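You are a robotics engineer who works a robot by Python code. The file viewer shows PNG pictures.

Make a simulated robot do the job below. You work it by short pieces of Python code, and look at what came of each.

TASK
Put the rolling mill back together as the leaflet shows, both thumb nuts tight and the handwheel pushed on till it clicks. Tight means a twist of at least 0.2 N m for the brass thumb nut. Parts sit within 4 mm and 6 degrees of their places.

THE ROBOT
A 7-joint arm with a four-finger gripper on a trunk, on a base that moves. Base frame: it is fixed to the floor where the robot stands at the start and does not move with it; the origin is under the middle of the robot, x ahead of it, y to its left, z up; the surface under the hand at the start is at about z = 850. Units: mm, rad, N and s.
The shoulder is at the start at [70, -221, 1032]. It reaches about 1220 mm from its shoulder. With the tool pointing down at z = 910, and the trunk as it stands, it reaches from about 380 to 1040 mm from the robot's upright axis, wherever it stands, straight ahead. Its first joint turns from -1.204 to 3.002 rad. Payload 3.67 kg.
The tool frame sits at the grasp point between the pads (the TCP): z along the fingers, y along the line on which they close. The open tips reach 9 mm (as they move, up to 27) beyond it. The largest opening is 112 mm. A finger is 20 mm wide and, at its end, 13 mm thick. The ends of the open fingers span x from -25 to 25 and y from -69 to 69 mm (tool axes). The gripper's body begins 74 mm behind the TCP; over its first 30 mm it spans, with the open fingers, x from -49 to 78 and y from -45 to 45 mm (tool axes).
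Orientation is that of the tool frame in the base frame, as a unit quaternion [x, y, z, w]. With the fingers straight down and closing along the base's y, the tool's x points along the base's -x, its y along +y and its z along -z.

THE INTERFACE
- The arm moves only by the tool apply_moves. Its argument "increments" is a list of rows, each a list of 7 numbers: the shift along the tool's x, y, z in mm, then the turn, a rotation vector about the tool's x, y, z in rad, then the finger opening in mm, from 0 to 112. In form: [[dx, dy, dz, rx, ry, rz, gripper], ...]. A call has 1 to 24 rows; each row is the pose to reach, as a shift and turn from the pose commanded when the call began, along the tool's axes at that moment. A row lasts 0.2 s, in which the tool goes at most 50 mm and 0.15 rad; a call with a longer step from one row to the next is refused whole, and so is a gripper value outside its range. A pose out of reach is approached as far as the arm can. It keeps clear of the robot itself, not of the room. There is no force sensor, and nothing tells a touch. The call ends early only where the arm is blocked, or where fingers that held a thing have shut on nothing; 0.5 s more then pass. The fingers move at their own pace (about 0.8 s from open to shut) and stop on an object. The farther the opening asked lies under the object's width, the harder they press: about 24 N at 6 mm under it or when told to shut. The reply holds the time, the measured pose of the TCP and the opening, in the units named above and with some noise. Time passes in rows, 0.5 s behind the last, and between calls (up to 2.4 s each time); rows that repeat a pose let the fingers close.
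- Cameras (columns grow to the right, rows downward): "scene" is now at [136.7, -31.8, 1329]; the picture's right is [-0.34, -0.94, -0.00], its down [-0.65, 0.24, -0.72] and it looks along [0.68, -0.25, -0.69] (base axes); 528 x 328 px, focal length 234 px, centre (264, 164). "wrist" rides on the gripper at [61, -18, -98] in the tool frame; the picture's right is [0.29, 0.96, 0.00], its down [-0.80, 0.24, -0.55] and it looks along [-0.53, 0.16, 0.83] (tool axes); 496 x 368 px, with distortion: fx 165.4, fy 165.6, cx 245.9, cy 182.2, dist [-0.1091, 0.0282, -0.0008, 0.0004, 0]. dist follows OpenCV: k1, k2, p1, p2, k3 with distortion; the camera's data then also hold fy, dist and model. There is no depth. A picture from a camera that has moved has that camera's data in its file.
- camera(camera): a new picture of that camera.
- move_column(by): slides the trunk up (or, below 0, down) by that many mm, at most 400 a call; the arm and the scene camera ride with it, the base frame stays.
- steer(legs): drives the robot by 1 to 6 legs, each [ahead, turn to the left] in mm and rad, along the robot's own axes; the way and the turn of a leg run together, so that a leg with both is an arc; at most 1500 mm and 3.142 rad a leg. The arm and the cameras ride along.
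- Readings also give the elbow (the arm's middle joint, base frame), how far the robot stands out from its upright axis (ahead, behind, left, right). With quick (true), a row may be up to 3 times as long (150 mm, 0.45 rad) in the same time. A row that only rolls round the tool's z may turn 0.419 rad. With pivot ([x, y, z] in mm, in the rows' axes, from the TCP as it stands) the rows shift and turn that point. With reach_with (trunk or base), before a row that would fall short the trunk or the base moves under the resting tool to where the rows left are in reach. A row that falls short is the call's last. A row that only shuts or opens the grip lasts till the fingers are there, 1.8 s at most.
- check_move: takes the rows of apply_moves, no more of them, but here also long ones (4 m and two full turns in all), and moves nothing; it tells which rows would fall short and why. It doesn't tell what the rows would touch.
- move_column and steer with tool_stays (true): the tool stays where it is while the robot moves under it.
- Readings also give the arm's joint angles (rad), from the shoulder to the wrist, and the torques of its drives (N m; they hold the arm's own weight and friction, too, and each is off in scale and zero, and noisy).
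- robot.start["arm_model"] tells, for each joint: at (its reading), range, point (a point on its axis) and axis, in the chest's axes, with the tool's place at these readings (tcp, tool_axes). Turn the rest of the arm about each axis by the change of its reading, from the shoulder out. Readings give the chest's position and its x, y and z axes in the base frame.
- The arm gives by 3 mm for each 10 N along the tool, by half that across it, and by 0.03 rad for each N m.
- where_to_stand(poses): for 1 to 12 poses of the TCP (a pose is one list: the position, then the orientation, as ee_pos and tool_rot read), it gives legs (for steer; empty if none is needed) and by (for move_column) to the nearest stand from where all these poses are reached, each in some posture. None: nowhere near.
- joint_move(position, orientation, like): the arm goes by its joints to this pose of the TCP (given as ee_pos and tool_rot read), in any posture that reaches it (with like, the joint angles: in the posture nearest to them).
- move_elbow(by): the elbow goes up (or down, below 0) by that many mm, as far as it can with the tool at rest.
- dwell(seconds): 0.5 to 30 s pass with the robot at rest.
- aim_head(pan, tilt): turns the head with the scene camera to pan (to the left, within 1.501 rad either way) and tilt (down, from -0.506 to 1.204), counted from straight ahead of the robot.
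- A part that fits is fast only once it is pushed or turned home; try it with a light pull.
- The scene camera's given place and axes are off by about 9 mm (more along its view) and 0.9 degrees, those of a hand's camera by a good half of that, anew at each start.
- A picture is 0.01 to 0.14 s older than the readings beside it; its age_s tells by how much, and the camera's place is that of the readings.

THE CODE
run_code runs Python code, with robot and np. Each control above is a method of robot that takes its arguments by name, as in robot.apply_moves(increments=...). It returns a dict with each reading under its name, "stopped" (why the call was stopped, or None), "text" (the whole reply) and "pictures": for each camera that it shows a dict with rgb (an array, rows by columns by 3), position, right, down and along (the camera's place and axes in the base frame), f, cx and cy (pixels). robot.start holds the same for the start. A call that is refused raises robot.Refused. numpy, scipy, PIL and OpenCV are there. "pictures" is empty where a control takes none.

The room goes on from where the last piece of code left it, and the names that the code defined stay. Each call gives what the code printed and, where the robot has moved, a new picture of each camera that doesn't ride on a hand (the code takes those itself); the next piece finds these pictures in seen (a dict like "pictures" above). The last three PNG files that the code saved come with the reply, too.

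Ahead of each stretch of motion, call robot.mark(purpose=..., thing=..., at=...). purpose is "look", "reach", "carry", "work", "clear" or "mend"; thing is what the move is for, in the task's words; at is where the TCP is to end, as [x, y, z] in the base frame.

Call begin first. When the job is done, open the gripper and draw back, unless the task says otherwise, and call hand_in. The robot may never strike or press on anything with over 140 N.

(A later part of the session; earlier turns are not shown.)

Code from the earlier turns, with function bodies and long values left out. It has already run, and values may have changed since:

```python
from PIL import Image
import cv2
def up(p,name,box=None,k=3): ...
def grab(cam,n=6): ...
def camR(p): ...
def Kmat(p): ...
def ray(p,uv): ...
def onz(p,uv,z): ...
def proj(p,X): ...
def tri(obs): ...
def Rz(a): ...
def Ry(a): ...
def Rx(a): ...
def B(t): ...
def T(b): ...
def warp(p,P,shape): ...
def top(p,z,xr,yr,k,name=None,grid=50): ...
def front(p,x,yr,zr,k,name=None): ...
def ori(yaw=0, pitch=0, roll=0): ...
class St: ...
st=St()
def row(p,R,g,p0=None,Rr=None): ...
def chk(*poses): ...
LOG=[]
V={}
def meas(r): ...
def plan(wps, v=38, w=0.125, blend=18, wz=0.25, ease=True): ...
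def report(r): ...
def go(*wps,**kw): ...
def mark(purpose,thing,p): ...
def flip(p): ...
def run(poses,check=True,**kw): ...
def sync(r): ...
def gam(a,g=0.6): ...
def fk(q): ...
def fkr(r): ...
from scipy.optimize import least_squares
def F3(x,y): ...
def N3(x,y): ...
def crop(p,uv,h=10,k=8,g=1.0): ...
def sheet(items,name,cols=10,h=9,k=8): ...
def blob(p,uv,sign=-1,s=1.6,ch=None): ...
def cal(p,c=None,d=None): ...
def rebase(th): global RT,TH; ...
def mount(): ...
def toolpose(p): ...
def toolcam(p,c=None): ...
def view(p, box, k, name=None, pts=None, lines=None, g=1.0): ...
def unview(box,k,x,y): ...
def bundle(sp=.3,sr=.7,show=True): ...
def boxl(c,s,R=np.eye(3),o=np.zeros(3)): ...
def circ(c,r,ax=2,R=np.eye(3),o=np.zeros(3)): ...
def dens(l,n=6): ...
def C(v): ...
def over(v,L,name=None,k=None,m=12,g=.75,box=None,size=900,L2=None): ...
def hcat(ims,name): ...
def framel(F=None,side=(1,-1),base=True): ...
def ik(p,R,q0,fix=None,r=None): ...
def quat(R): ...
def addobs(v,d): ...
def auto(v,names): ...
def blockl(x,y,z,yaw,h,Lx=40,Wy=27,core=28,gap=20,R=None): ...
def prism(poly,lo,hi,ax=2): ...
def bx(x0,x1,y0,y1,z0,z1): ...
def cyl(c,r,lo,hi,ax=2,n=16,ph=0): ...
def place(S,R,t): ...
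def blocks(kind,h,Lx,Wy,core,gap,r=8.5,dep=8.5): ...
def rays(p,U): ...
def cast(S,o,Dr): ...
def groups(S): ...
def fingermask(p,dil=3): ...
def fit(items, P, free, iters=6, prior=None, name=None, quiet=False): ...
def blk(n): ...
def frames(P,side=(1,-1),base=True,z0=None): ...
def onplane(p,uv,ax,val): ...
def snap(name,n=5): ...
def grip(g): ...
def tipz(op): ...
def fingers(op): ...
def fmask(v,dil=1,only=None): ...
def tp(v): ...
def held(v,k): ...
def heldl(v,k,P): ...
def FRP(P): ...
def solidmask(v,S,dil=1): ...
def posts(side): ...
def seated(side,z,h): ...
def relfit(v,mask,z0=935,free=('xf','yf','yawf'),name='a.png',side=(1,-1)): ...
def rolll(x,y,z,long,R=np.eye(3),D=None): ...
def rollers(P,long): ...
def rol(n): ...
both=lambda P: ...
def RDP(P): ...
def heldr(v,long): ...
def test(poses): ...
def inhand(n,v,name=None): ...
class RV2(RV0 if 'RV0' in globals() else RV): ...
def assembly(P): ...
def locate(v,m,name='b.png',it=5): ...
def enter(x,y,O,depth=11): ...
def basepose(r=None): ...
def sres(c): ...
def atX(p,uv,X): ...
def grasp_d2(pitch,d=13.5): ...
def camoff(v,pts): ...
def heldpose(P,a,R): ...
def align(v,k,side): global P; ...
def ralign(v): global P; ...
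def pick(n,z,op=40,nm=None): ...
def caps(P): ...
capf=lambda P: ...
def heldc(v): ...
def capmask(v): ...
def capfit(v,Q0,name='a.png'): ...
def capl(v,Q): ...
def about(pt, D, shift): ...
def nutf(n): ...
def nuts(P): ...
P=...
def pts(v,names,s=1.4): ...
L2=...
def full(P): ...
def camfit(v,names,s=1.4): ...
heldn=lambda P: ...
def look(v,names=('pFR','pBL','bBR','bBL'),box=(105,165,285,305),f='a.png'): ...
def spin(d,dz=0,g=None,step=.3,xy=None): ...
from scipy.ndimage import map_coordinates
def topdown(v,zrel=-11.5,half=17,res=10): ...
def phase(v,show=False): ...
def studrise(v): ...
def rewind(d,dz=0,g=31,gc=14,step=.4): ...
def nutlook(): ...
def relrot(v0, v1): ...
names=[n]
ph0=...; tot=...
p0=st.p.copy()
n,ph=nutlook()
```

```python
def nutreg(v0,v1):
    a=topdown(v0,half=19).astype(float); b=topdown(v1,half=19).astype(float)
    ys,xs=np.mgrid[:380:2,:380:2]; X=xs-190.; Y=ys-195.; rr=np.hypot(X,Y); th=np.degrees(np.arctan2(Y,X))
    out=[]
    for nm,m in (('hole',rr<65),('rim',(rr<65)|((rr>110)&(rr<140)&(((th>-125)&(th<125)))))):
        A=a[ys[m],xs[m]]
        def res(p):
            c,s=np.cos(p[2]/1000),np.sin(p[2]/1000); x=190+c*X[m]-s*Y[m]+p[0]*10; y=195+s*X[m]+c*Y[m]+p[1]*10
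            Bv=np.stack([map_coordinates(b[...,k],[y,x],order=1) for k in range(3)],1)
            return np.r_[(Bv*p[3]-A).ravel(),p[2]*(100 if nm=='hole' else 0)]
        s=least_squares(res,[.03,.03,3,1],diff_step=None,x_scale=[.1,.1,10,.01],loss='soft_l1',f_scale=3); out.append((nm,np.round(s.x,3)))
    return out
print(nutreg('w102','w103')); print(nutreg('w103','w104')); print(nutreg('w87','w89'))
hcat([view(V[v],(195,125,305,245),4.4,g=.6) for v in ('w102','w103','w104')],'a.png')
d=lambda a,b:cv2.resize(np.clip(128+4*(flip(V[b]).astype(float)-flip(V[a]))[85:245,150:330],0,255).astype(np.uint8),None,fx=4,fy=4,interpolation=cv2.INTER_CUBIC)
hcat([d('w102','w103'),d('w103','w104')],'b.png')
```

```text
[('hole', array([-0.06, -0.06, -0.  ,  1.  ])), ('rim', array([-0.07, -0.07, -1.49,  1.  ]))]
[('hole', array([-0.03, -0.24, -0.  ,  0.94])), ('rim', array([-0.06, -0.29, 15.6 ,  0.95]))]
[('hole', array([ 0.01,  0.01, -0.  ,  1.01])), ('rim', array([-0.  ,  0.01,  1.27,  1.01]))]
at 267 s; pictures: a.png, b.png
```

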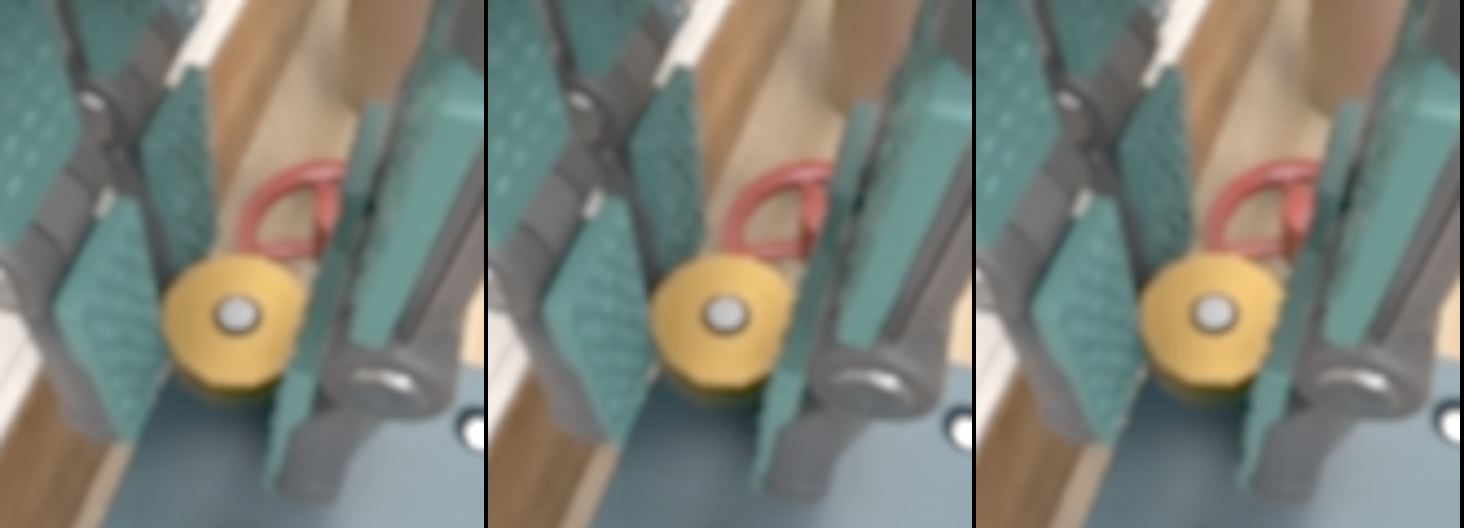

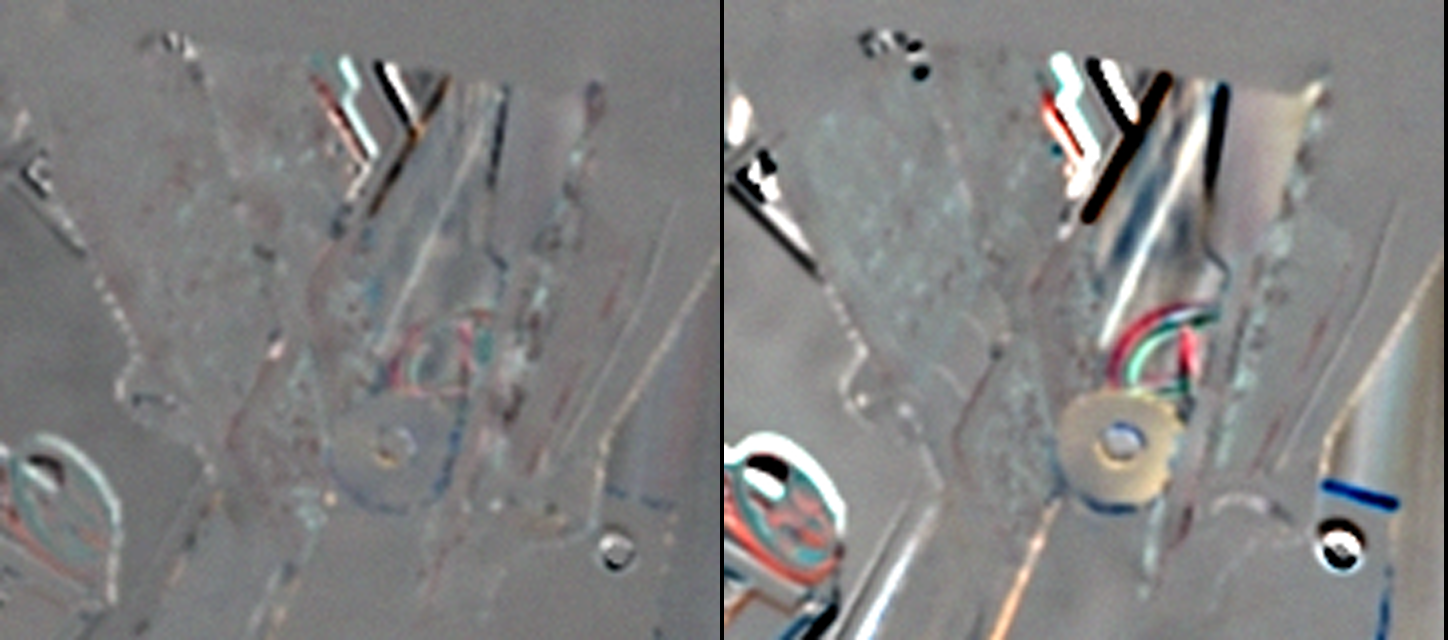

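```python
names=['w104']
for i in range(5):
    r=spin(.09,0,step=.045); n,ph=nutlook(); print(nutreg(names[-1],n)[1]); names.append(n)
    if r['joint torques'][6]>0.05: break
hcat([cv2.resize(gam(topdown(v),.7),None,fx=.7,fy=.7) for v in names],'a.png'); print(st.yaw)
```

```text
t 267.5 cmd [ 819.9  -248.   1018.15] err [-0.5   0.59  0.25] rot mrad [4. 2. 1.] open 23.6 stopped None
   q [2.372, 0.143, 0.105, 1.405, -0.209, -0.984, 1.768] tau [53.25, -2.12, 0.72, -17.16, -0.83, -0.01, -0.31] chest z 1133.8
w105 tool [ 820.1  -247.03 1017.97] minus cmd [ 0.2   0.97 -0.18] rot mrad [2.5 0.9 0.8] fk-cam [ 0.29 -0.66  2.52]
   phase [10.09  0.07  0.12 -0.38] rise [-0.11  0.04  0.87  0.82]
('rim', array([-0.01, -0.29, 54.26,  0.96]))
t 268.2 cmd [ 819.9  -248.   1018.15] err [-0.59  0.55  0.15] rot mrad [ 4. -1. -3.] open 23.1 stopped None
   q [2.372, 0.129, 0.086, 1.405, -0.176, -0.977, 1.84] tau [52.76, -3.11, -0.14, -18.09, -0.6, 0.66, -0.17] chest z 1133.8
w106 tool [ 820.26 -248.68 1018.9 ] minus cmd [ 0.36 -0.68  0.75] rot mrad [ 4.  -0.9 -4.1] fk-cam [0.24 1.09 0.74]
   phase [13.51  0.19  0.11 -0.47] rise [-0.12 -0.03  0.94  0.82]
('rim', array([-0.1 , -0.07, 70.11,  0.96]))
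t 268.8 cmd [ 819.9  -248.   1018.15] err [-0.5   0.59  0.15] rot mrad [1. 4. 3.] open 23.1 stopped None
   q [2.37, 0.122, 0.08, 1.401, -0.171, -0.984, 1.92] tau [53.71, -1.33, 0.18, -18.28, -0.67, 0.53, -0.33] chest z 1133.7
w107 tool [ 820.02 -247.86 1018.66] minus cmd [0.12 0.14 0.51] rot mrad [1.2 5.  4.2] fk-cam [0.53 0.33 0.62]
   phase [14.92  0.2   0.03 -0.45] rise [-0.19  0.03  1.    0.79]
('rim', array([-0.16,  0.02, 35.37,  0.9 ]))
t 269.4 cmd [ 819.9  -248.   1018.15] err [-0.53  0.68  0.15] rot mrad [4. 1. 9.] open 23.1 stopped None
   q [2.374, 0.108, 0.061, 1.405, -0.141, -0.976, 1.984] tau [50.1, -3.03, 0.97, -16.31, -0.33, -0.21, -0.09] chest z 1133.8
w108 tool [ 819.77 -248.   1018.61] minus cmd [-0.13 -0.    0.46] rot mrad [ 3.6 -1.3 11.2] fk-cam [0.44 0.49 1.45]
   phase [19.04  0.22  0.12 -0.65] rise [-0.14  0.04  1.33  0.68]
('rim', array([-0.08, -0.15, 77.35,  0.97]))
t 270.1 cmd [ 819.9  -248.   1018.15] err [-0.86  1.3   0.85] rot mrad [2. 4. 8.] open 23.4 stopped None
   q [2.374, 0.091, 0.038, 1.401, -0.112, -0.981, 2.053] tau [51.82, -0.36, -0.81, -17.87, -0.48, 0.53, -0.17] chest z 1133.7
w109 tool [ 819.61 -247.89 1018.28] minus cmd [-0.29  0.11  0.13] rot mrad [ 0.1  5.1 10.6] fk-cam [ 0.79 -1.23  2.52]
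   phase [22.24  0.11  0.12 -0.62] rise [-0.16  0.25  1.62  0.59]
('rim', array([-0.09,  0.09, 31.36,  0.97]))
-2.015
at 270 s; pictures: scene, a.png
```

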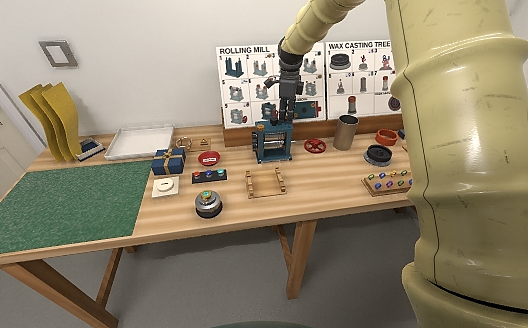

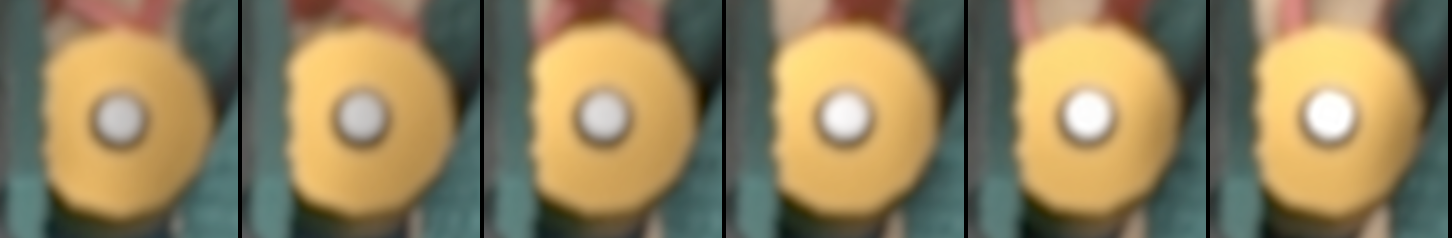

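```python
ts=[]
for i in range(3):
    r=robot.dwell(seconds=.5); ts.append(r['joint torques'][6]); report(r); n,ph=nutlook(); print(relrot('w109',n),nutreg('w109',n)[1])
print(np.mean(ts))
free=[r['joint torques'][6] for p,R,g,r in LOG if r['clock']<170 and abs(R[2,2]+1)<.01]; print(np.mean(free),np.std(free),len(free))
```

```text
t 270.6 cmd [ 819.9  -248.   1018.15] err [-0.86  1.3   0.85] rot mrad [0. 3. 4.] open 23.4 stopped None
   q [2.374, 0.091, 0.038, 1.403, -0.11, -0.976, 2.054] tau [51.93, 0.25, -1.71, -17.15, -1.0, 0.94, -0.04] chest z 1133.7
w110 tool [ 819.59 -247.83 1018.36] minus cmd [-0.31  0.17  0.21] rot mrad [1.6 2.  6.6] fk-cam [ 0.97 -0.5   1.66]
   phase [23.01  0.11  0.12 -0.61] rise [-0.16  0.25  1.6   0.59]
(array([-0.5 , -3.02, -6.04]), 120, np.float64(0.2805541596974948)) ('rim', array([-0.03, -0.  , -0.35,  1.01]))
t 271.1 cmd [ 819.9  -248.   1018.15] err [-0.86  1.3   0.85] rot mrad [1. 1. 4.] open 23.4 stopped None
   q [2.374, 0.091, 0.038, 1.405, -0.108, -0.976, 2.056] tau [51.57, -0.97, -2.31, -17.98, -1.29, 0.6, -0.11] chest z 1133.7
w111 tool [ 820.01 -247.64 1018.73] minus cmd [0.11 0.36 0.58] rot mrad [2.4 3.6 6.2] fk-cam [-0.39 -0.33  0.49]
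   phase [22.84  0.11  0.12 -0.61] rise [-0.16  0.24  1.6   0.6 ]
(array([-0.48, -3.78, -7.24]), 120, np.float64(0.3025031542767058)) ('rim', array([-0.03, -0.  ,  3.18,  1.01]))
t 271.6 cmd [ 819.9  -248.   1018.15] err [-0.92  1.18  0.85] rot mrad [0. 0. 2.] open 23.4 stopped None
   q [2.374, 0.091, 0.038, 1.405, -0.108, -0.974, 2.056] tau [53.01, 0.04, -2.55, -18.09, -1.36, 1.15, -0.09] chest z 1133.7
w112 tool [ 820.02 -247.62 1018.71] minus cmd [0.12 0.38 0.56] rot mrad [2.5 3.1 5.7] fk-cam [ 0.05 -0.43  0.5 ]
   phase [23.31  0.13  0.12 -0.62] rise [-0.18  0.31  1.7   0.57]
(array([-0.39, -4.25, -7.76]), 120, np.float64(0.3271612705134785)) ('rim', array([-0.04,  0.01,  4.2 ,  1.  ]))
-0.08
-0.3589333333333334 0.0926437381705975 75
at 272 s; pictures: scene
```

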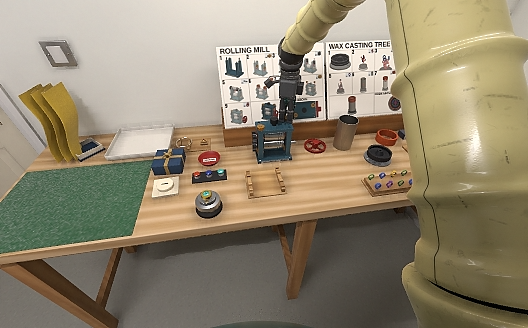

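```python
x,y=771.2,-141.2; O=ori(-0.65); p0=st.p.copy()
mark('reach','brass thumb nut',(772,-141,1019))
rows=[(p0,st.R,31)]; st.g=31
rows+=plan([((p0[0],p0[1],1060),ori(-1.65),31),((x,y,1062),ori(-0.8),35),((x,y,1040),O,35)],w=.14,blend=10)
run(rows); st.yaw=-0.65
snap('w113'); v='w113'; st.n=114
D=pts(v,['pFR','pBL','sFL'])
a,R=toolpose(V[v]); L=circ(np.r_[a[:2],1006.3],13.2)+circ(np.r_[a[:2],1006.3],4)
over(v,L,'a.png',L2=L2,box=(175,130,365,290),size=1100);
```

```text
t 274.8 cmd [ 771.2 -141.2 1040. ] err [-0.25  1.19  2.1 ] rot mrad [ 2. -2. -4.] open 34.9 stopped None
   q [2.419, 0.199, 0.374, 1.538, -0.469, -1.002, 1.105] tau [48.17, -3.77, 6.13, -13.8, -0.15, -0.36, -0.3] chest z 1132.5
w113 tool [ 771.59 -140.82 1041.95] minus cmd [0.39 0.38 1.95] rot mrad [-0.5 -1.7 -4.2] fk-cam [-0.16  1.56  0.6 ]
pFR [-0.8  0.8] [ 0.59 -1.63 -0.  ]
pBL [-1.7 -0.5] [-1.34 -1.6  -0.  ]
sFL [0.1 0.3] [ 0.31 -0.02 -0.  ]
w113 (175, 130, 365, 290) 5
at 275 s; pictures: scene, a.png
```

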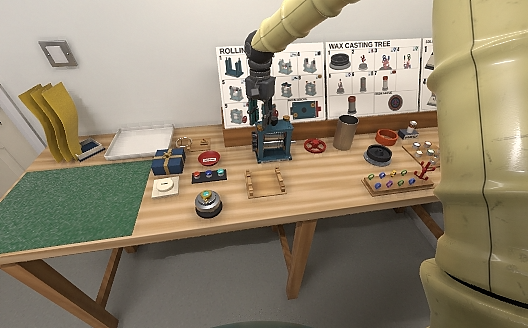

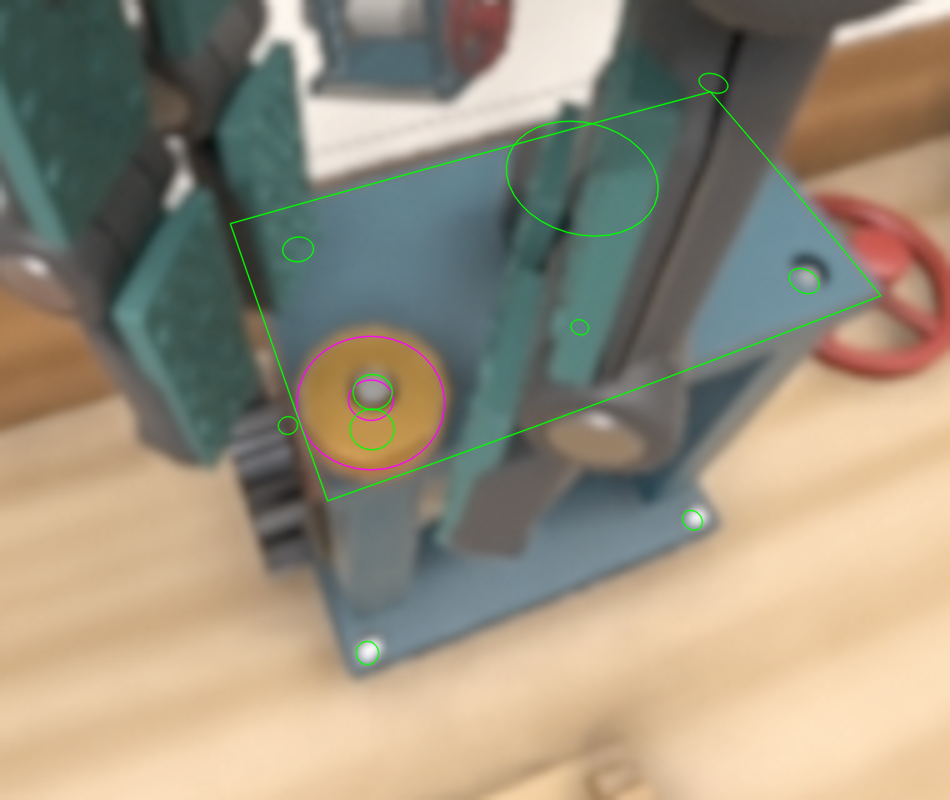

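```python
x,y=772.1,-141.6
run([((x,y,1031),O,35),((x,y,1021),O,35),((x,y,1017.8),O,35),((x,y,1017.8),O,0)],check=False)
n,ph=nutlook(); names=[n]
mark('work','brass thumb nut',(772.4,-141.5,1019))
for d in (.13,.175,.175,.175):
    r=spin(d,0,step=.09); n,ph=nutlook(); names.append(n)
hcat([cv2.resize(gam(topdown(v),.7),None,fx=.8,fy=.8) for v in names],'a.png'); print(st.yaw)
```

```text
t 276.2 cmd [ 772.1 -141.6 1017.8] err [-0.35  1.46  0.3 ] rot mrad [-2.  0. -9.] open 23.4 stopped None
   q [2.395, 0.192, 0.361, 1.545, -0.471, -0.967, 1.108] tau [47.65, -4.11, 7.82, -14.5, -0.09, -0.18, -0.45] chest z 1132.5
w114 tool [ 772.39 -142.1  1018.97] minus cmd [ 0.29 -0.5   1.17] rot mrad [-2.5 -1.3 -6.3] fk-cam [0.41 1.39 0.04]
   phase [16.65  0.14  0.1  -0.59] rise [-0.03 -0.4   1.12  0.8 ]
t 276.9 cmd [ 772.1 -141.6 1017.8] err [-0.35  1.46  0.3 ] rot mrad [1. 4. 5.] open 23.5 stopped None
   q [2.402, 0.173, 0.337, 1.543, -0.431, -0.96, 1.196] tau [48.45, -1.08, 6.94, -14.6, -0.09, -0.06, -0.35] chest z 1132.5
w115 tool [ 771.68 -141.95 1018.88] minus cmd [-0.42 -0.35  1.08] rot mrad [1.8 1.9 7.1] fk-cam [1.38 1.88 0.71]
   phase [23.49  0.18  0.05 -0.52] rise [-0.07 -0.35  0.97  0.82]
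t 277.6 cmd [ 772.1 -141.6 1017.8] err [-0.32  1.36  0.4 ] rot mrad [ 1. -3.  4.] open 22.9 stopped None
   q [2.41, 0.148, 0.305, 1.546, -0.384, -0.942, 1.339] tau [47.19, 0.27, 5.29, -14.82, -0.32, -0.3, -0.18] chest z 1132.4
w116 tool [ 772.7  -141.99 1018.27] minus cmd [ 0.6  -0.39  0.47] rot mrad [ 3.  -2.8  5.1] fk-cam [-1.88  2.83 -0.35]
   phase [ 1.51  0.11  0.03 -0.4 ] rise [-0.01 -0.2   1.15  0.83]
t 278.4 cmd [ 772.1 -141.6 1017.8] err [-0.32  1.36  0.4 ] rot mrad [1. 2. 7.] open 23.1 stopped None
   q [2.419, 0.113, 0.265, 1.543, -0.325, -0.935, 1.468] tau [48.01, 0.6, 3.43, -14.25, -0.11, -0.2, -0.04] chest z 1132.4
w117 tool [ 772.56 -141.35 1018.95] minus cmd [0.46 0.25 1.15] rot mrad [-1.9  2.   8. ] fk-cam [-1.58  1.76 -0.63]
   phase [12.12  0.14 -0.11 -0.41] rise [-0.1  -0.14  1.27  0.82]
t 279.1 cmd [ 772.1 -141.6 1017.8] err [-0.32  1.36  0.4 ] rot mrad [ 4.  3. 17.] open 24.6 stopped None
   q [2.424, 0.094, 0.241, 1.543, -0.283, -0.927, 1.606] tau [47.14, 0.97, 3.68, -14.5, -0.06, -0.2, -0.04] chest z 1132.9
w118 tool [ 771.96 -140.68 1017.54] minus cmd [-0.14  0.92 -0.26] rot mrad [ 2.9  1.3 18.5] fk-cam [-0.93  0.98  1.05]
   phase [21.98  0.12 -0.05 -0.54] rise [-0.08 -0.22  1.01  0.78]
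-1.3050000000000002
at 279 s; pictures: scene, a.png
```

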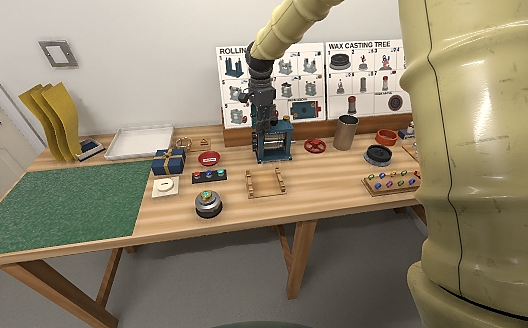

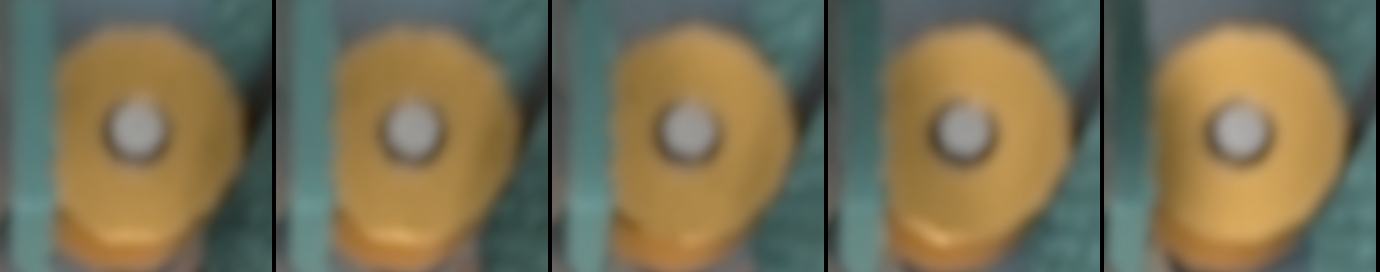

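```python
WC=np.array([817.5,-380.6])
def wtop(v,z=856,half=60,res=3):
    c=C(v); o=np.arange(-half*res,half*res)/res; A,Bq=np.meshgrid(o,o)
    Pt=np.c_[WC[0]-Bq.ravel(),WC[1]-A.ravel(),np.full(A.size,z)]; U=proj(c,B(Pt)); im=V[v]['rgb'].astype(float)
    im=np.stack([map_coordinates(im[...,k],[U[:,1],U[:,0]],order=1) for k in range(3)],1).reshape(A.shape+(3,)).clip(0,255).astype(np.uint8)
    cp=T(c['position'])-np.r_[WC,850]; cv2.putText(im,'%s %d %d %d'%(v,*cp),(5,20),0,.6,(0,0,0),2); return im
good=[]
for v in V:
    if not v.startswith('w'): continue
    c=C(v); d=B(np.r_[WC,860])-c['position']; cc=d@camR(c)
    if cc[2]<=0 or np.hypot(cc[0],cc[1])/cc[2]>1.9: continue
    im=wtop(v,res=1).astype(int); red=((im[...,0]>1.8*im[...,1])&(im[...,0]>1.7*im[...,2])&(im[...,1]<im[...,2]+22)).sum()
    if red>1900: good.append((np.linalg.norm(d),v,red))
good.sort(); print(good)
ims=[wtop(v) for d,v,r in good[:16]]
while len(ims)%4: ims.append(ims[-1]*0)
Image.fromarray(np.vstack([np.hstack(ims[i:i+4]) for i in range(0,len(ims),4)])).save('a.png')
```

```text
[(np.float64(224.5911888171094), 'w10', np.int64(4855)), (np.float64(224.6500134620198), 'w11', np.int64(4871)), (np.float64(240.4898783022243), 'w26', np.int64(4670)), (np.float64(257.73653806608246), 'w90', np.int64(2594)), (np.float64(263.6636398765677), 'w22', np.int64(4198)), (np.float64(273.84146935937787), 'w51', np.int64(4303)), (np.float64(274.6292486244979), 'w94', np.int64(2357)), (np.float64(275.9162854778791), 'w50', np.int64(4303)), (np.float64(280.2992745100832), 'w93', np.int64(2346)), (np.float64(285.0749693512636), 'w9', np.int64(4211)), (np.float64(290.27946805577204), 'w92', np.int64(2255)), (np.float64(295.6620106087867), 'w8', np.int64(4156)), (np.float64(301.19916345616696), 'w35', np.int64(4590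)), (np.float64(303.4377722927283), 'w49', np.int64(4161)), (np.float64(304.0128844267826), 'w21', np.int64(2980)), (np.float64(305.3201351562844), 'w48', np.int64(4175)), (np.float64(306.5525122624625), 'w98', np.int64(3191)), (np.float64(307.07691634752024), 'w99', np.int64(3242)), (np.float64(307.4068830386698), 'w100', np.int64(3207)), (np.float64(307.54461911119796), 'w97', np.int64(3263)), (np.float64(308.078575179375), 'w96', np.int64(3218)), (np.float64(308.38647960580147), 'w25', np.int64(4099)), (np.float64(310.596358003706), 'w101', np.int64(3777)), (np.float64(311.01256460703115), 'w95', np.int64(3240)), (np.float64(315.37089420456414), 'w24', np.int64(4046)), (np.float64(318.18407672260366), 'w20', np.int64(2500)), (np.float64(321.7440858784161), 'w57', np.int64(4590)), (np.float64(323.10191069517947), 'w56', np.int64(4533)), (np.float64(323.40237580368404), 'w52', np.int64(2084)), (np.float64(324.03117041956847), 'w105', np.int64(1988)), (np.float64(324.18345617494754), 'w106', np.int64(2147)), (np.float64(324.7206498210668), 'w107', np.int64(2084)), (np.float64(327.99700429465355), 'w39', np.int64(2098)), (np.float64(334.43812836874696), 'w44', np.int64(4477)), (np.float64(334.8573160987543), 'w45', np.int64(4484)), (np.float64(343.1596643261475), 'w15', np.int64(4582)), (np.float64(346.1805416490016), 'w55', np.int64(4302)), (np.float64(347.6096814419739), 'w34', np.int64(4250)), (np.float64(351.0402386790674), 'w54', np.int64(4291)), (np.float64(351.14037808243523), 'w79', np.int64(4336)), (np.float64(352.0858392955066), 'w14', np.int64(4782)), (np.float64(357.2942437654822), 'w83', np.int64(2619)), (np.float64(358.1259332097431), 'w43', np.int64(4788)), (np.float64(362.3609848262965), 'w80', np.int64(3806)), (np.float64(362.5660181818084), 'w71', np.int64(2102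)), (np.float64(363.2589148251468), 'w77', np.int64(2083)), (np.float64(363.67516932839976), 'w85', np.int64(3883)), (np.float64(364.34315955437813), 'w67', np.int64(2139)), (np.float64(367.1360771051667), 'w64', np.int64(2367)), (np.float64(369.6812377078446), 'w63', np.int64(2583)), (np.float64(373.9290799394832), 'w74', np.int64(3180)), (np.float64(377.2158081813686), 'w62', np.int64(2990)), (np.float64(379.6245675947001), 'w60', np.int64(3345)), (np.float64(379.6245675947001), 'w61', np.int64(3365)), (np.float64(380.1193186264911), 'w40', np.int64(3796)), (np.float64(382.5876979350243), 'w69', np.int64(2021)), (np.float64(392.08205508021877), 'w1', np.int64(3814)), (np.float64(399.28525745581186), 'w113', np.int64(2735)), (np.float64(399.88204643522516), 'w17', np.int64(2989)), (np.float64(413.6457516386189), 'w5', np.int64(3939)), (np.float64(416.5538692322208), 'w27', np.int64(3046)), (np.float64(430.344836594316), 'w7', np.int64(7217)), (np.float64(432.73576952388186), 'w6', np.int64(7251)), (np.float64(439.1694958202382), 'w33', np.int64(5297)), (np.float64(443.49336526812516), 'w2', np.int64(4681)), (np.float64(453.71578353432585), 'w42', np.int64(8286)), (np.float64(465.69620519527257), 'w41', np.int64(7500)), (np.float64(512.5024331730626), 'w13', np.int64(8622)), (np.float64(512.5694698708512), 'w0', np.int64(4593)), (np.float64(522.6332176243318), 'w12', np.int64(8143)), (np.float64(1198.6137811255162), 'w29', np.int64(2004))]
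at 279 s; pictures: a.png
```

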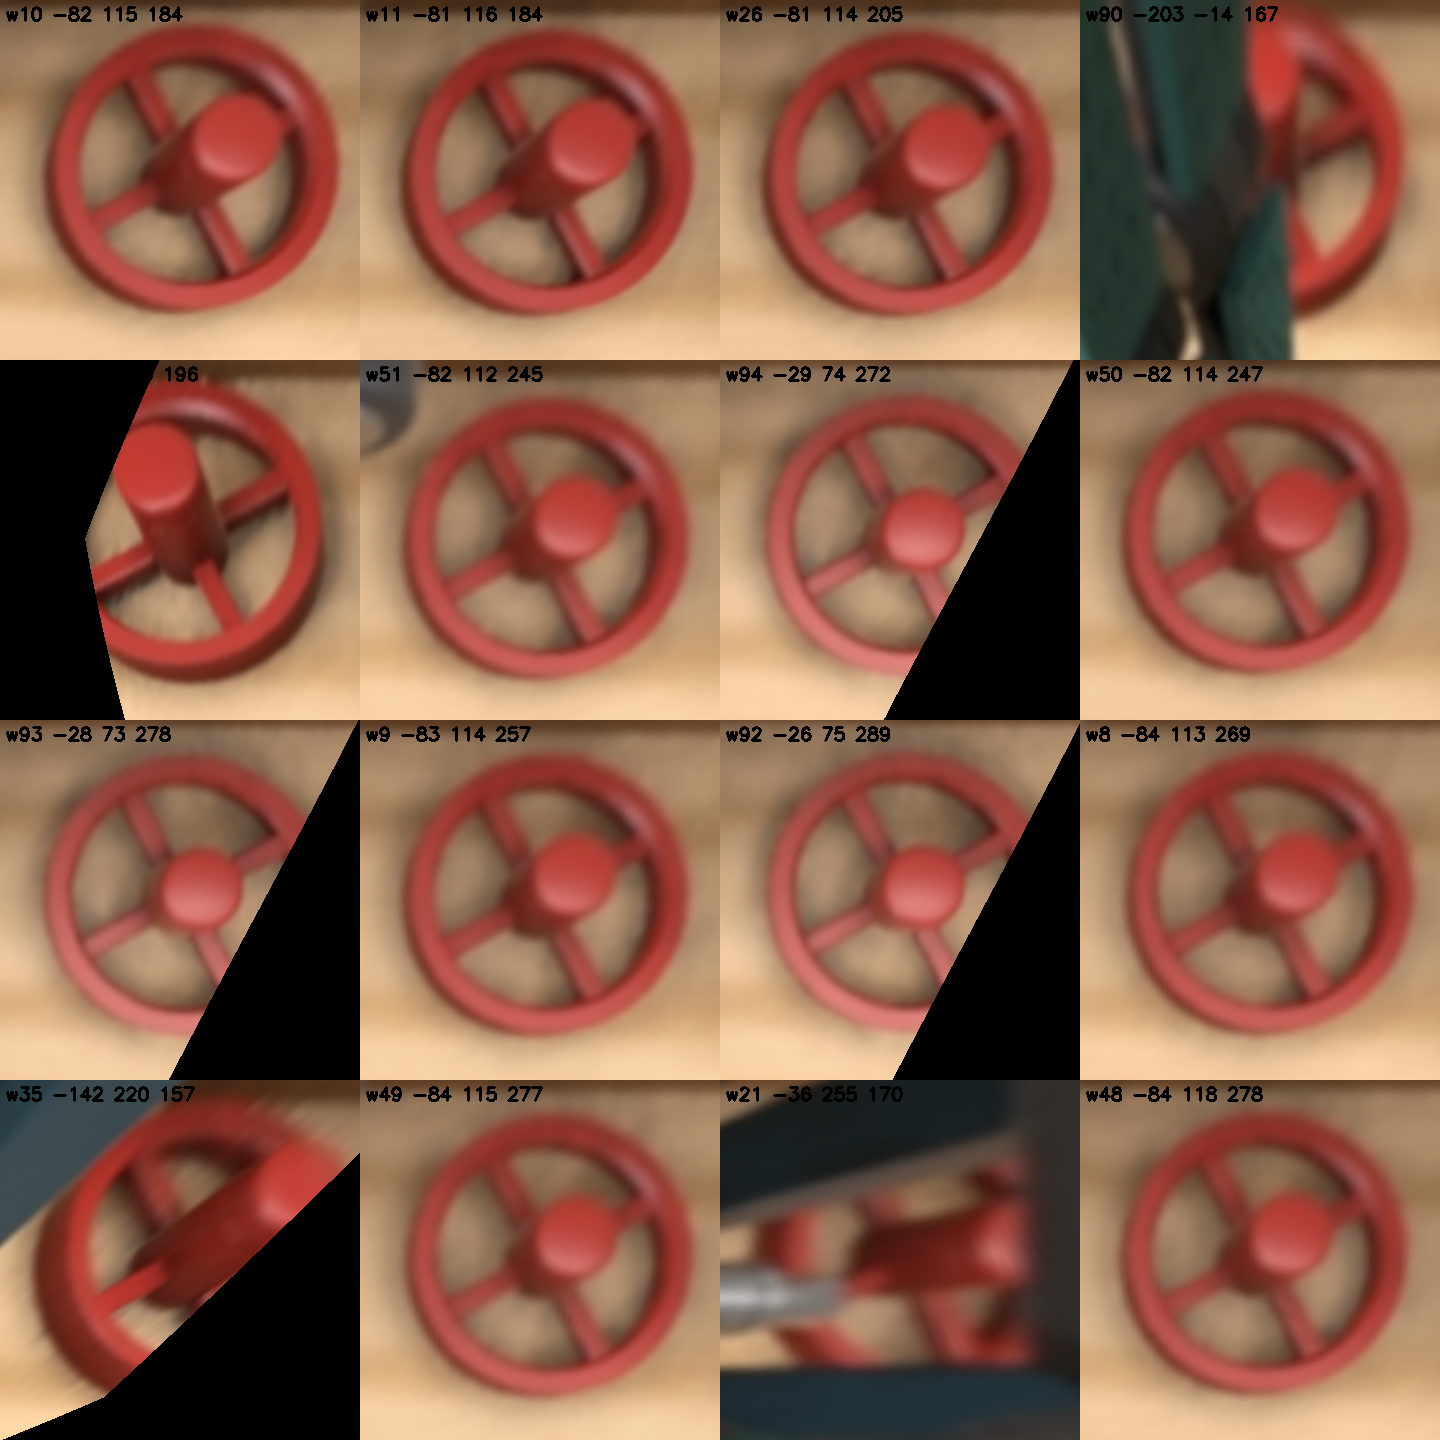

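```python
def wheel(P,n=24):
    S=[cyl((0,0),P['wh'],0,P['wH'],2,16)]
    t=np.arange(n+1)*2*np.pi/n; k=2/(1+np.cos(np.pi/n))
    for a,b in zip(t[:-1],t[1:]):
        S.append(prism([(r*k*np.cos(u),r*k*np.sin(u)) for r,u in ((P['wi'],a),(P['wo'],a),(P['wo'],b),(P['wi'],b))],0,P['wt']))
    for i in range(4): S+=place([bx(P['wh']-1.5,P['wi']+1,-P['ws']/2,P['ws']/2,P['w0'],P['w1'])],Rz(i*np.pi/2),(0,0,0))
    return S
P.update(wh=12,wH=29,wi=37,wo=46,wt=8,ws=7.5,w0=1,w1=7,yaww=.45,xw=818,yw=-381.5)
vs=['w11','w22','w92','w79','w44']
Pw={**P,**{k+v:P[k] for v in vs for k in ('xw','yw')}}
wf=lambda v:(lambda P:place(wheel(P),Rz(P['yaww']),(P['xw'+v],P['yw'+v],P['zt'])))
items=[(C(v),wf(v),fmask(v,2)|solidmask(v,full(P),3)) for v in vs]
import time; t=time.time()
Qw=fit(items,Pw,['wh','wH','wi','wo','wt','ws','w1','yaww']+[k+v for v in vs for k in ('xw','yw')],4,name='a.png'); print(time.time()-t)
```

```text
rms 7.7 it 3 last 0.97 wh=12.90(0.04) wH=26.91(0.09) wi=37.54(0.04) wo=46.16(0.04) wt=9.60(0.08) ws=7.78(0.09) w1=6.75(0.08) yaww=0.487(0.002) xww11=818.81(0.06) yww11=-381.56(0.06) xww22=819.13(0.06) yww22=-382.23(0.05) xww92=819.82(0.08) yww92=-382.35(0.10) xww79=818.56(0.08) yww79=-382.50(0.08) xww44=818.19(0.07) yww44=-382.25(0.09)
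37.254478454589844
at 279 s; pictures: a.png
```

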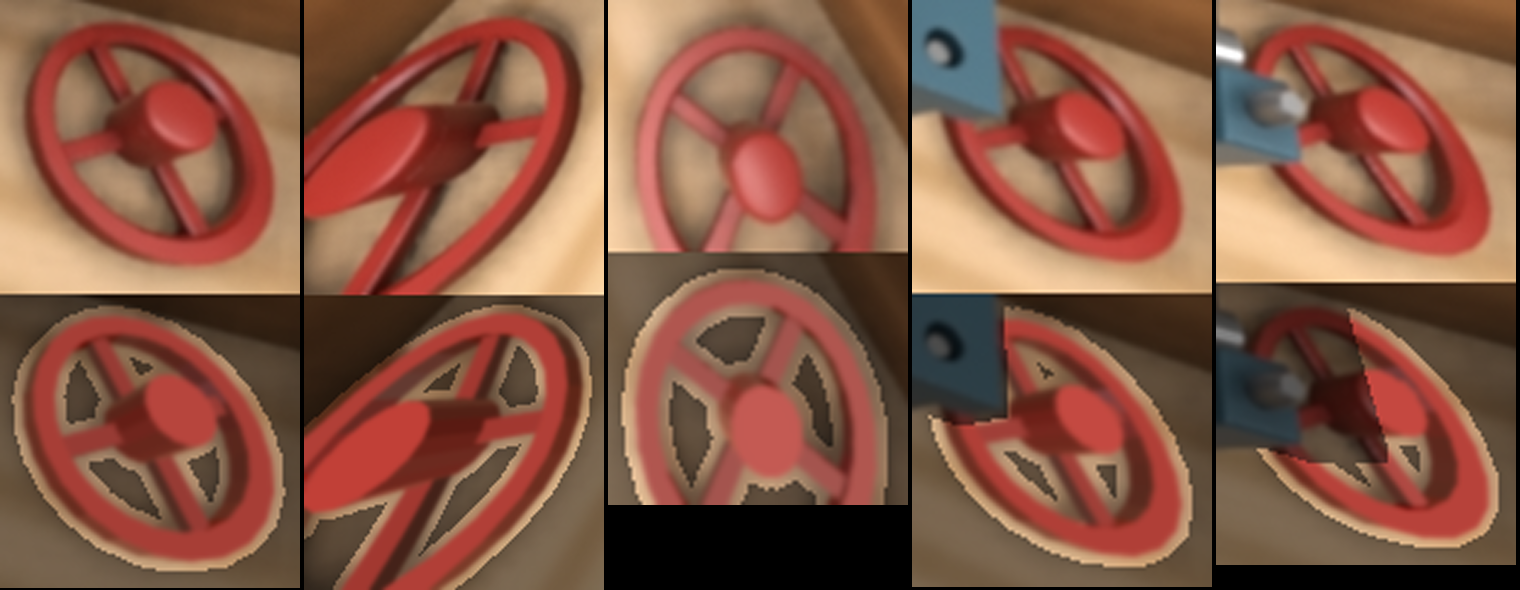

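```python
for k in ['wh','wH','wi','wo','wt','ws','w1','yaww']: P[k]=Qw[k]
P['xw'],P['yw']=818.9,-382.2
FL=lambda x,y,r,z:circ(np.array([x,y,z]),r)+circ(np.array([x,y,850.3]),r)
ims=[cv2.resize(over(v,FL(805,-497,38,970),size=480,m=10),(480,480)) for v in ('w61','w76','w57','w56','w44','w1')]
Image.fromarray(np.vstack([np.hstack(ims[:3]),np.hstack(ims[3:])])).save('a.png')
tip=np.array([796.7,-280,904.5]); cand=[]
for v in V:
    if v[0]=='w' and v[1:].isdigit() and int(v[1:])>=21:
        c=C(v); d=B(tip)-c['position']; cc=d@camR(c)
        if cc[2]>0 and np.hypot(cc[0],cc[1])/cc[2]<2:
            u=proj(c,B(tip))[0]
            if 10<u[0]<486 and 10<u[1]<358: cand.append((np.linalg.norm(d),v,u))
cand.sort(key=lambda a:a[0]); print([(round(d),v) for d,v,u in cand[:20]])
ims=[]
for d,v,u in cand[:12]:
    x,y=int(495-u[0]),int(367-u[1]); im=view(V[v],(x-22,y-22,x+22,y+22),8,g=.8); cv2.putText(im,v,(5,20),0,.7,(0,255,0),2); ims.append(im)
Image.fromarray(np.vstack([np.hstack(ims[i:i+4]) for i in range(0,12,4)])).save('b.png')
```

```text
w61 (0, 151, 108, 242) 4
w76 (82, 78, 168, 164) 5
w57 (406, 265, 496, 368) 4
w56 (406, 263, 496, 368) 4
w44 (477, 273, 496, 368) 5
w1 (282, 232, 364, 318) 5
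[(117, 'w59'), (145, 'w58'), (163, 'w26'), (194, 'w21'), (200, 'w35'), (201, 'w51'), (203, 'w50'), (220, 'w94'), (222, 'w39'), (225, 'w101'), (226, 'w93'), (227, 'w91'), (233, 'w49'), (233, 'w103'), (233, 'w104'), (233, 'w102'), (233, 'w105'), (233, 'w48'), (234, 'w106'), (235, 'w107')]
at 279 s; pictures: a.png, b.png
```

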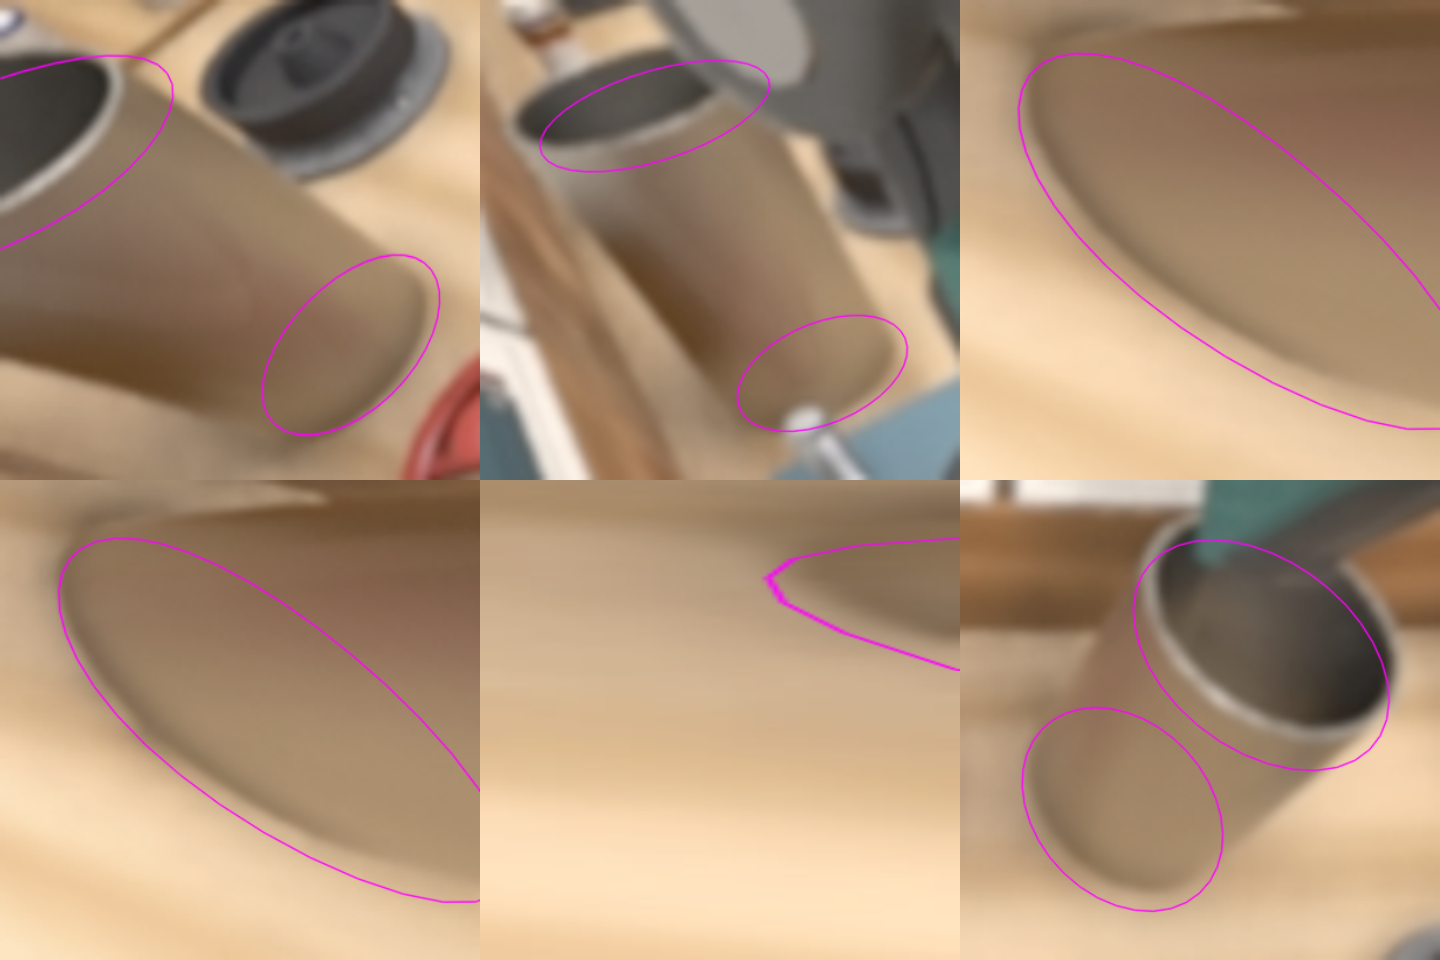

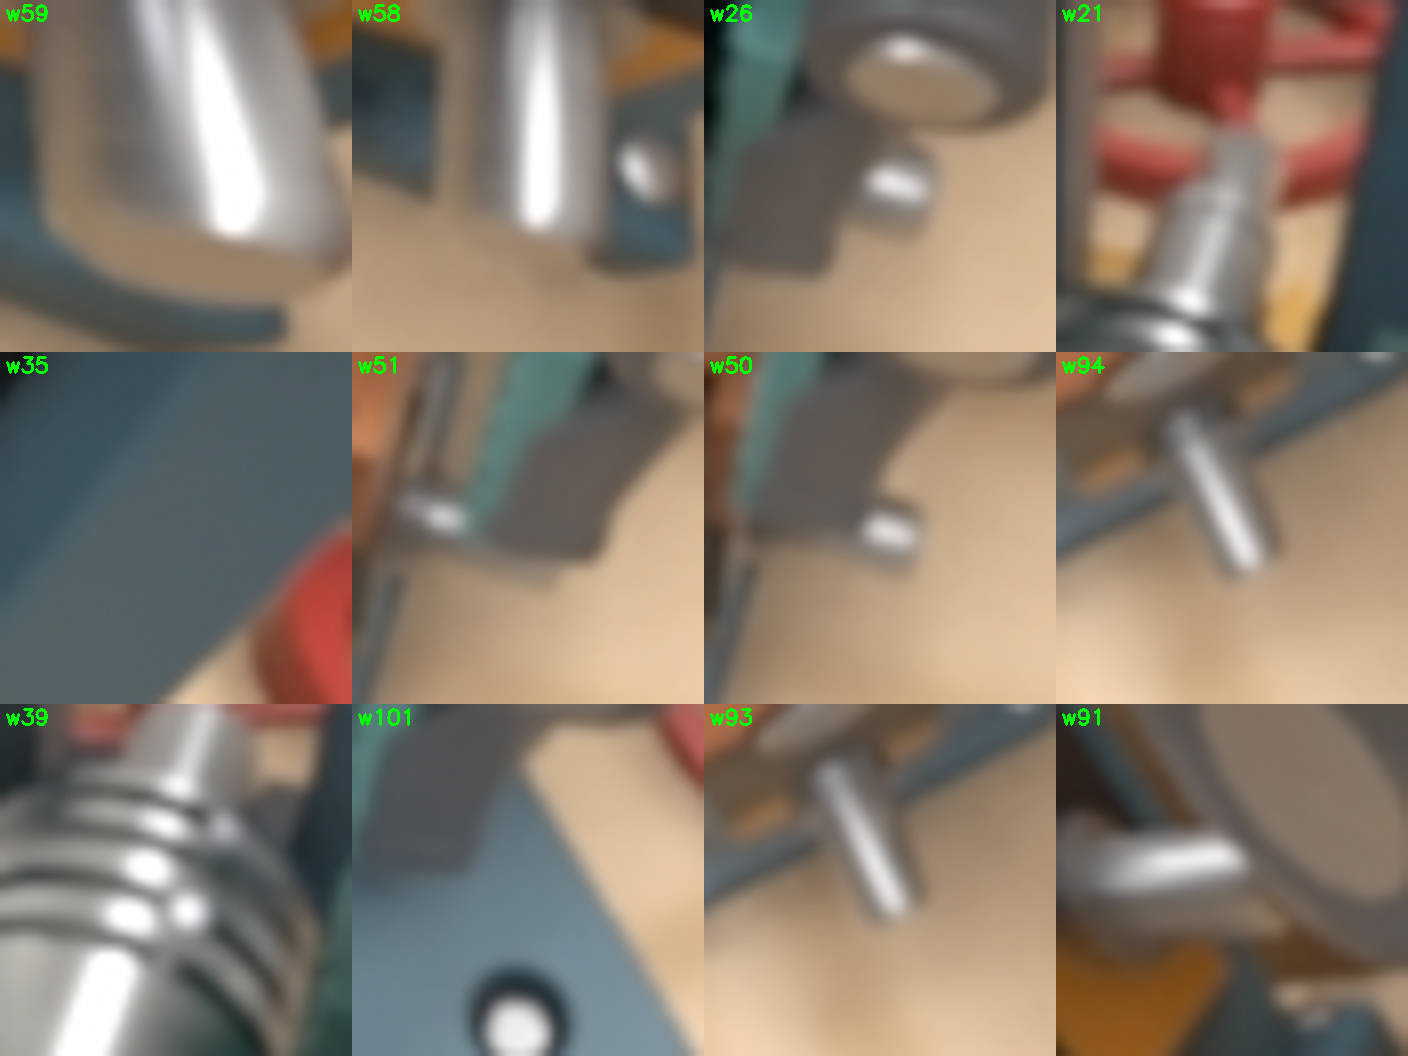

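```python
SH=lambda r=6,x=796.7,z=904.5,y0=-266.7,y1=-285.6:circ(np.array([x,y1,z]),r,1)+circ(np.array([x,y0,z]),r,1)+circ(np.array([x,y0,z]),8,1)
top=[];bot=[]
for v in ('w59','w58','w90'):
    im=over(v,SH(),size=500,m=8,g=.9); box,k=st.box; im0=view(V[v],box,k,g=1.)
    lo,hi=np.percentile(im0,(2,92)); im0=np.clip((im0.astype(float)-lo)/(hi-lo)*255,0,255).astype(np.uint8)
    pad=lambda a:np.pad(a,((0,500-a.shape[0]),(0,500-a.shape[1]),(0,0)))
    top.append(pad(im0)); bot.append(pad(im))
Image.fromarray(np.vstack([np.hstack(top),np.hstack(bot)])).save('a.png')
ims=[cv2.resize(over(v,FL(806,-498,35,987),size=480,m=10),(480,480)) for v in ('w61','w76','w1')]
hcat(ims,'b.png')
```

```text
w59 (400, 199, 467, 265) 7
w58 (362, 226, 405, 278) 9
w90 (117, 109, 154, 138) 13
w61 (0, 144, 106, 241) 4
w76 (76, 70, 166, 163) 5
w1 (283, 227, 368, 316) 5
at 279 s; pictures: a.png, b.png
```

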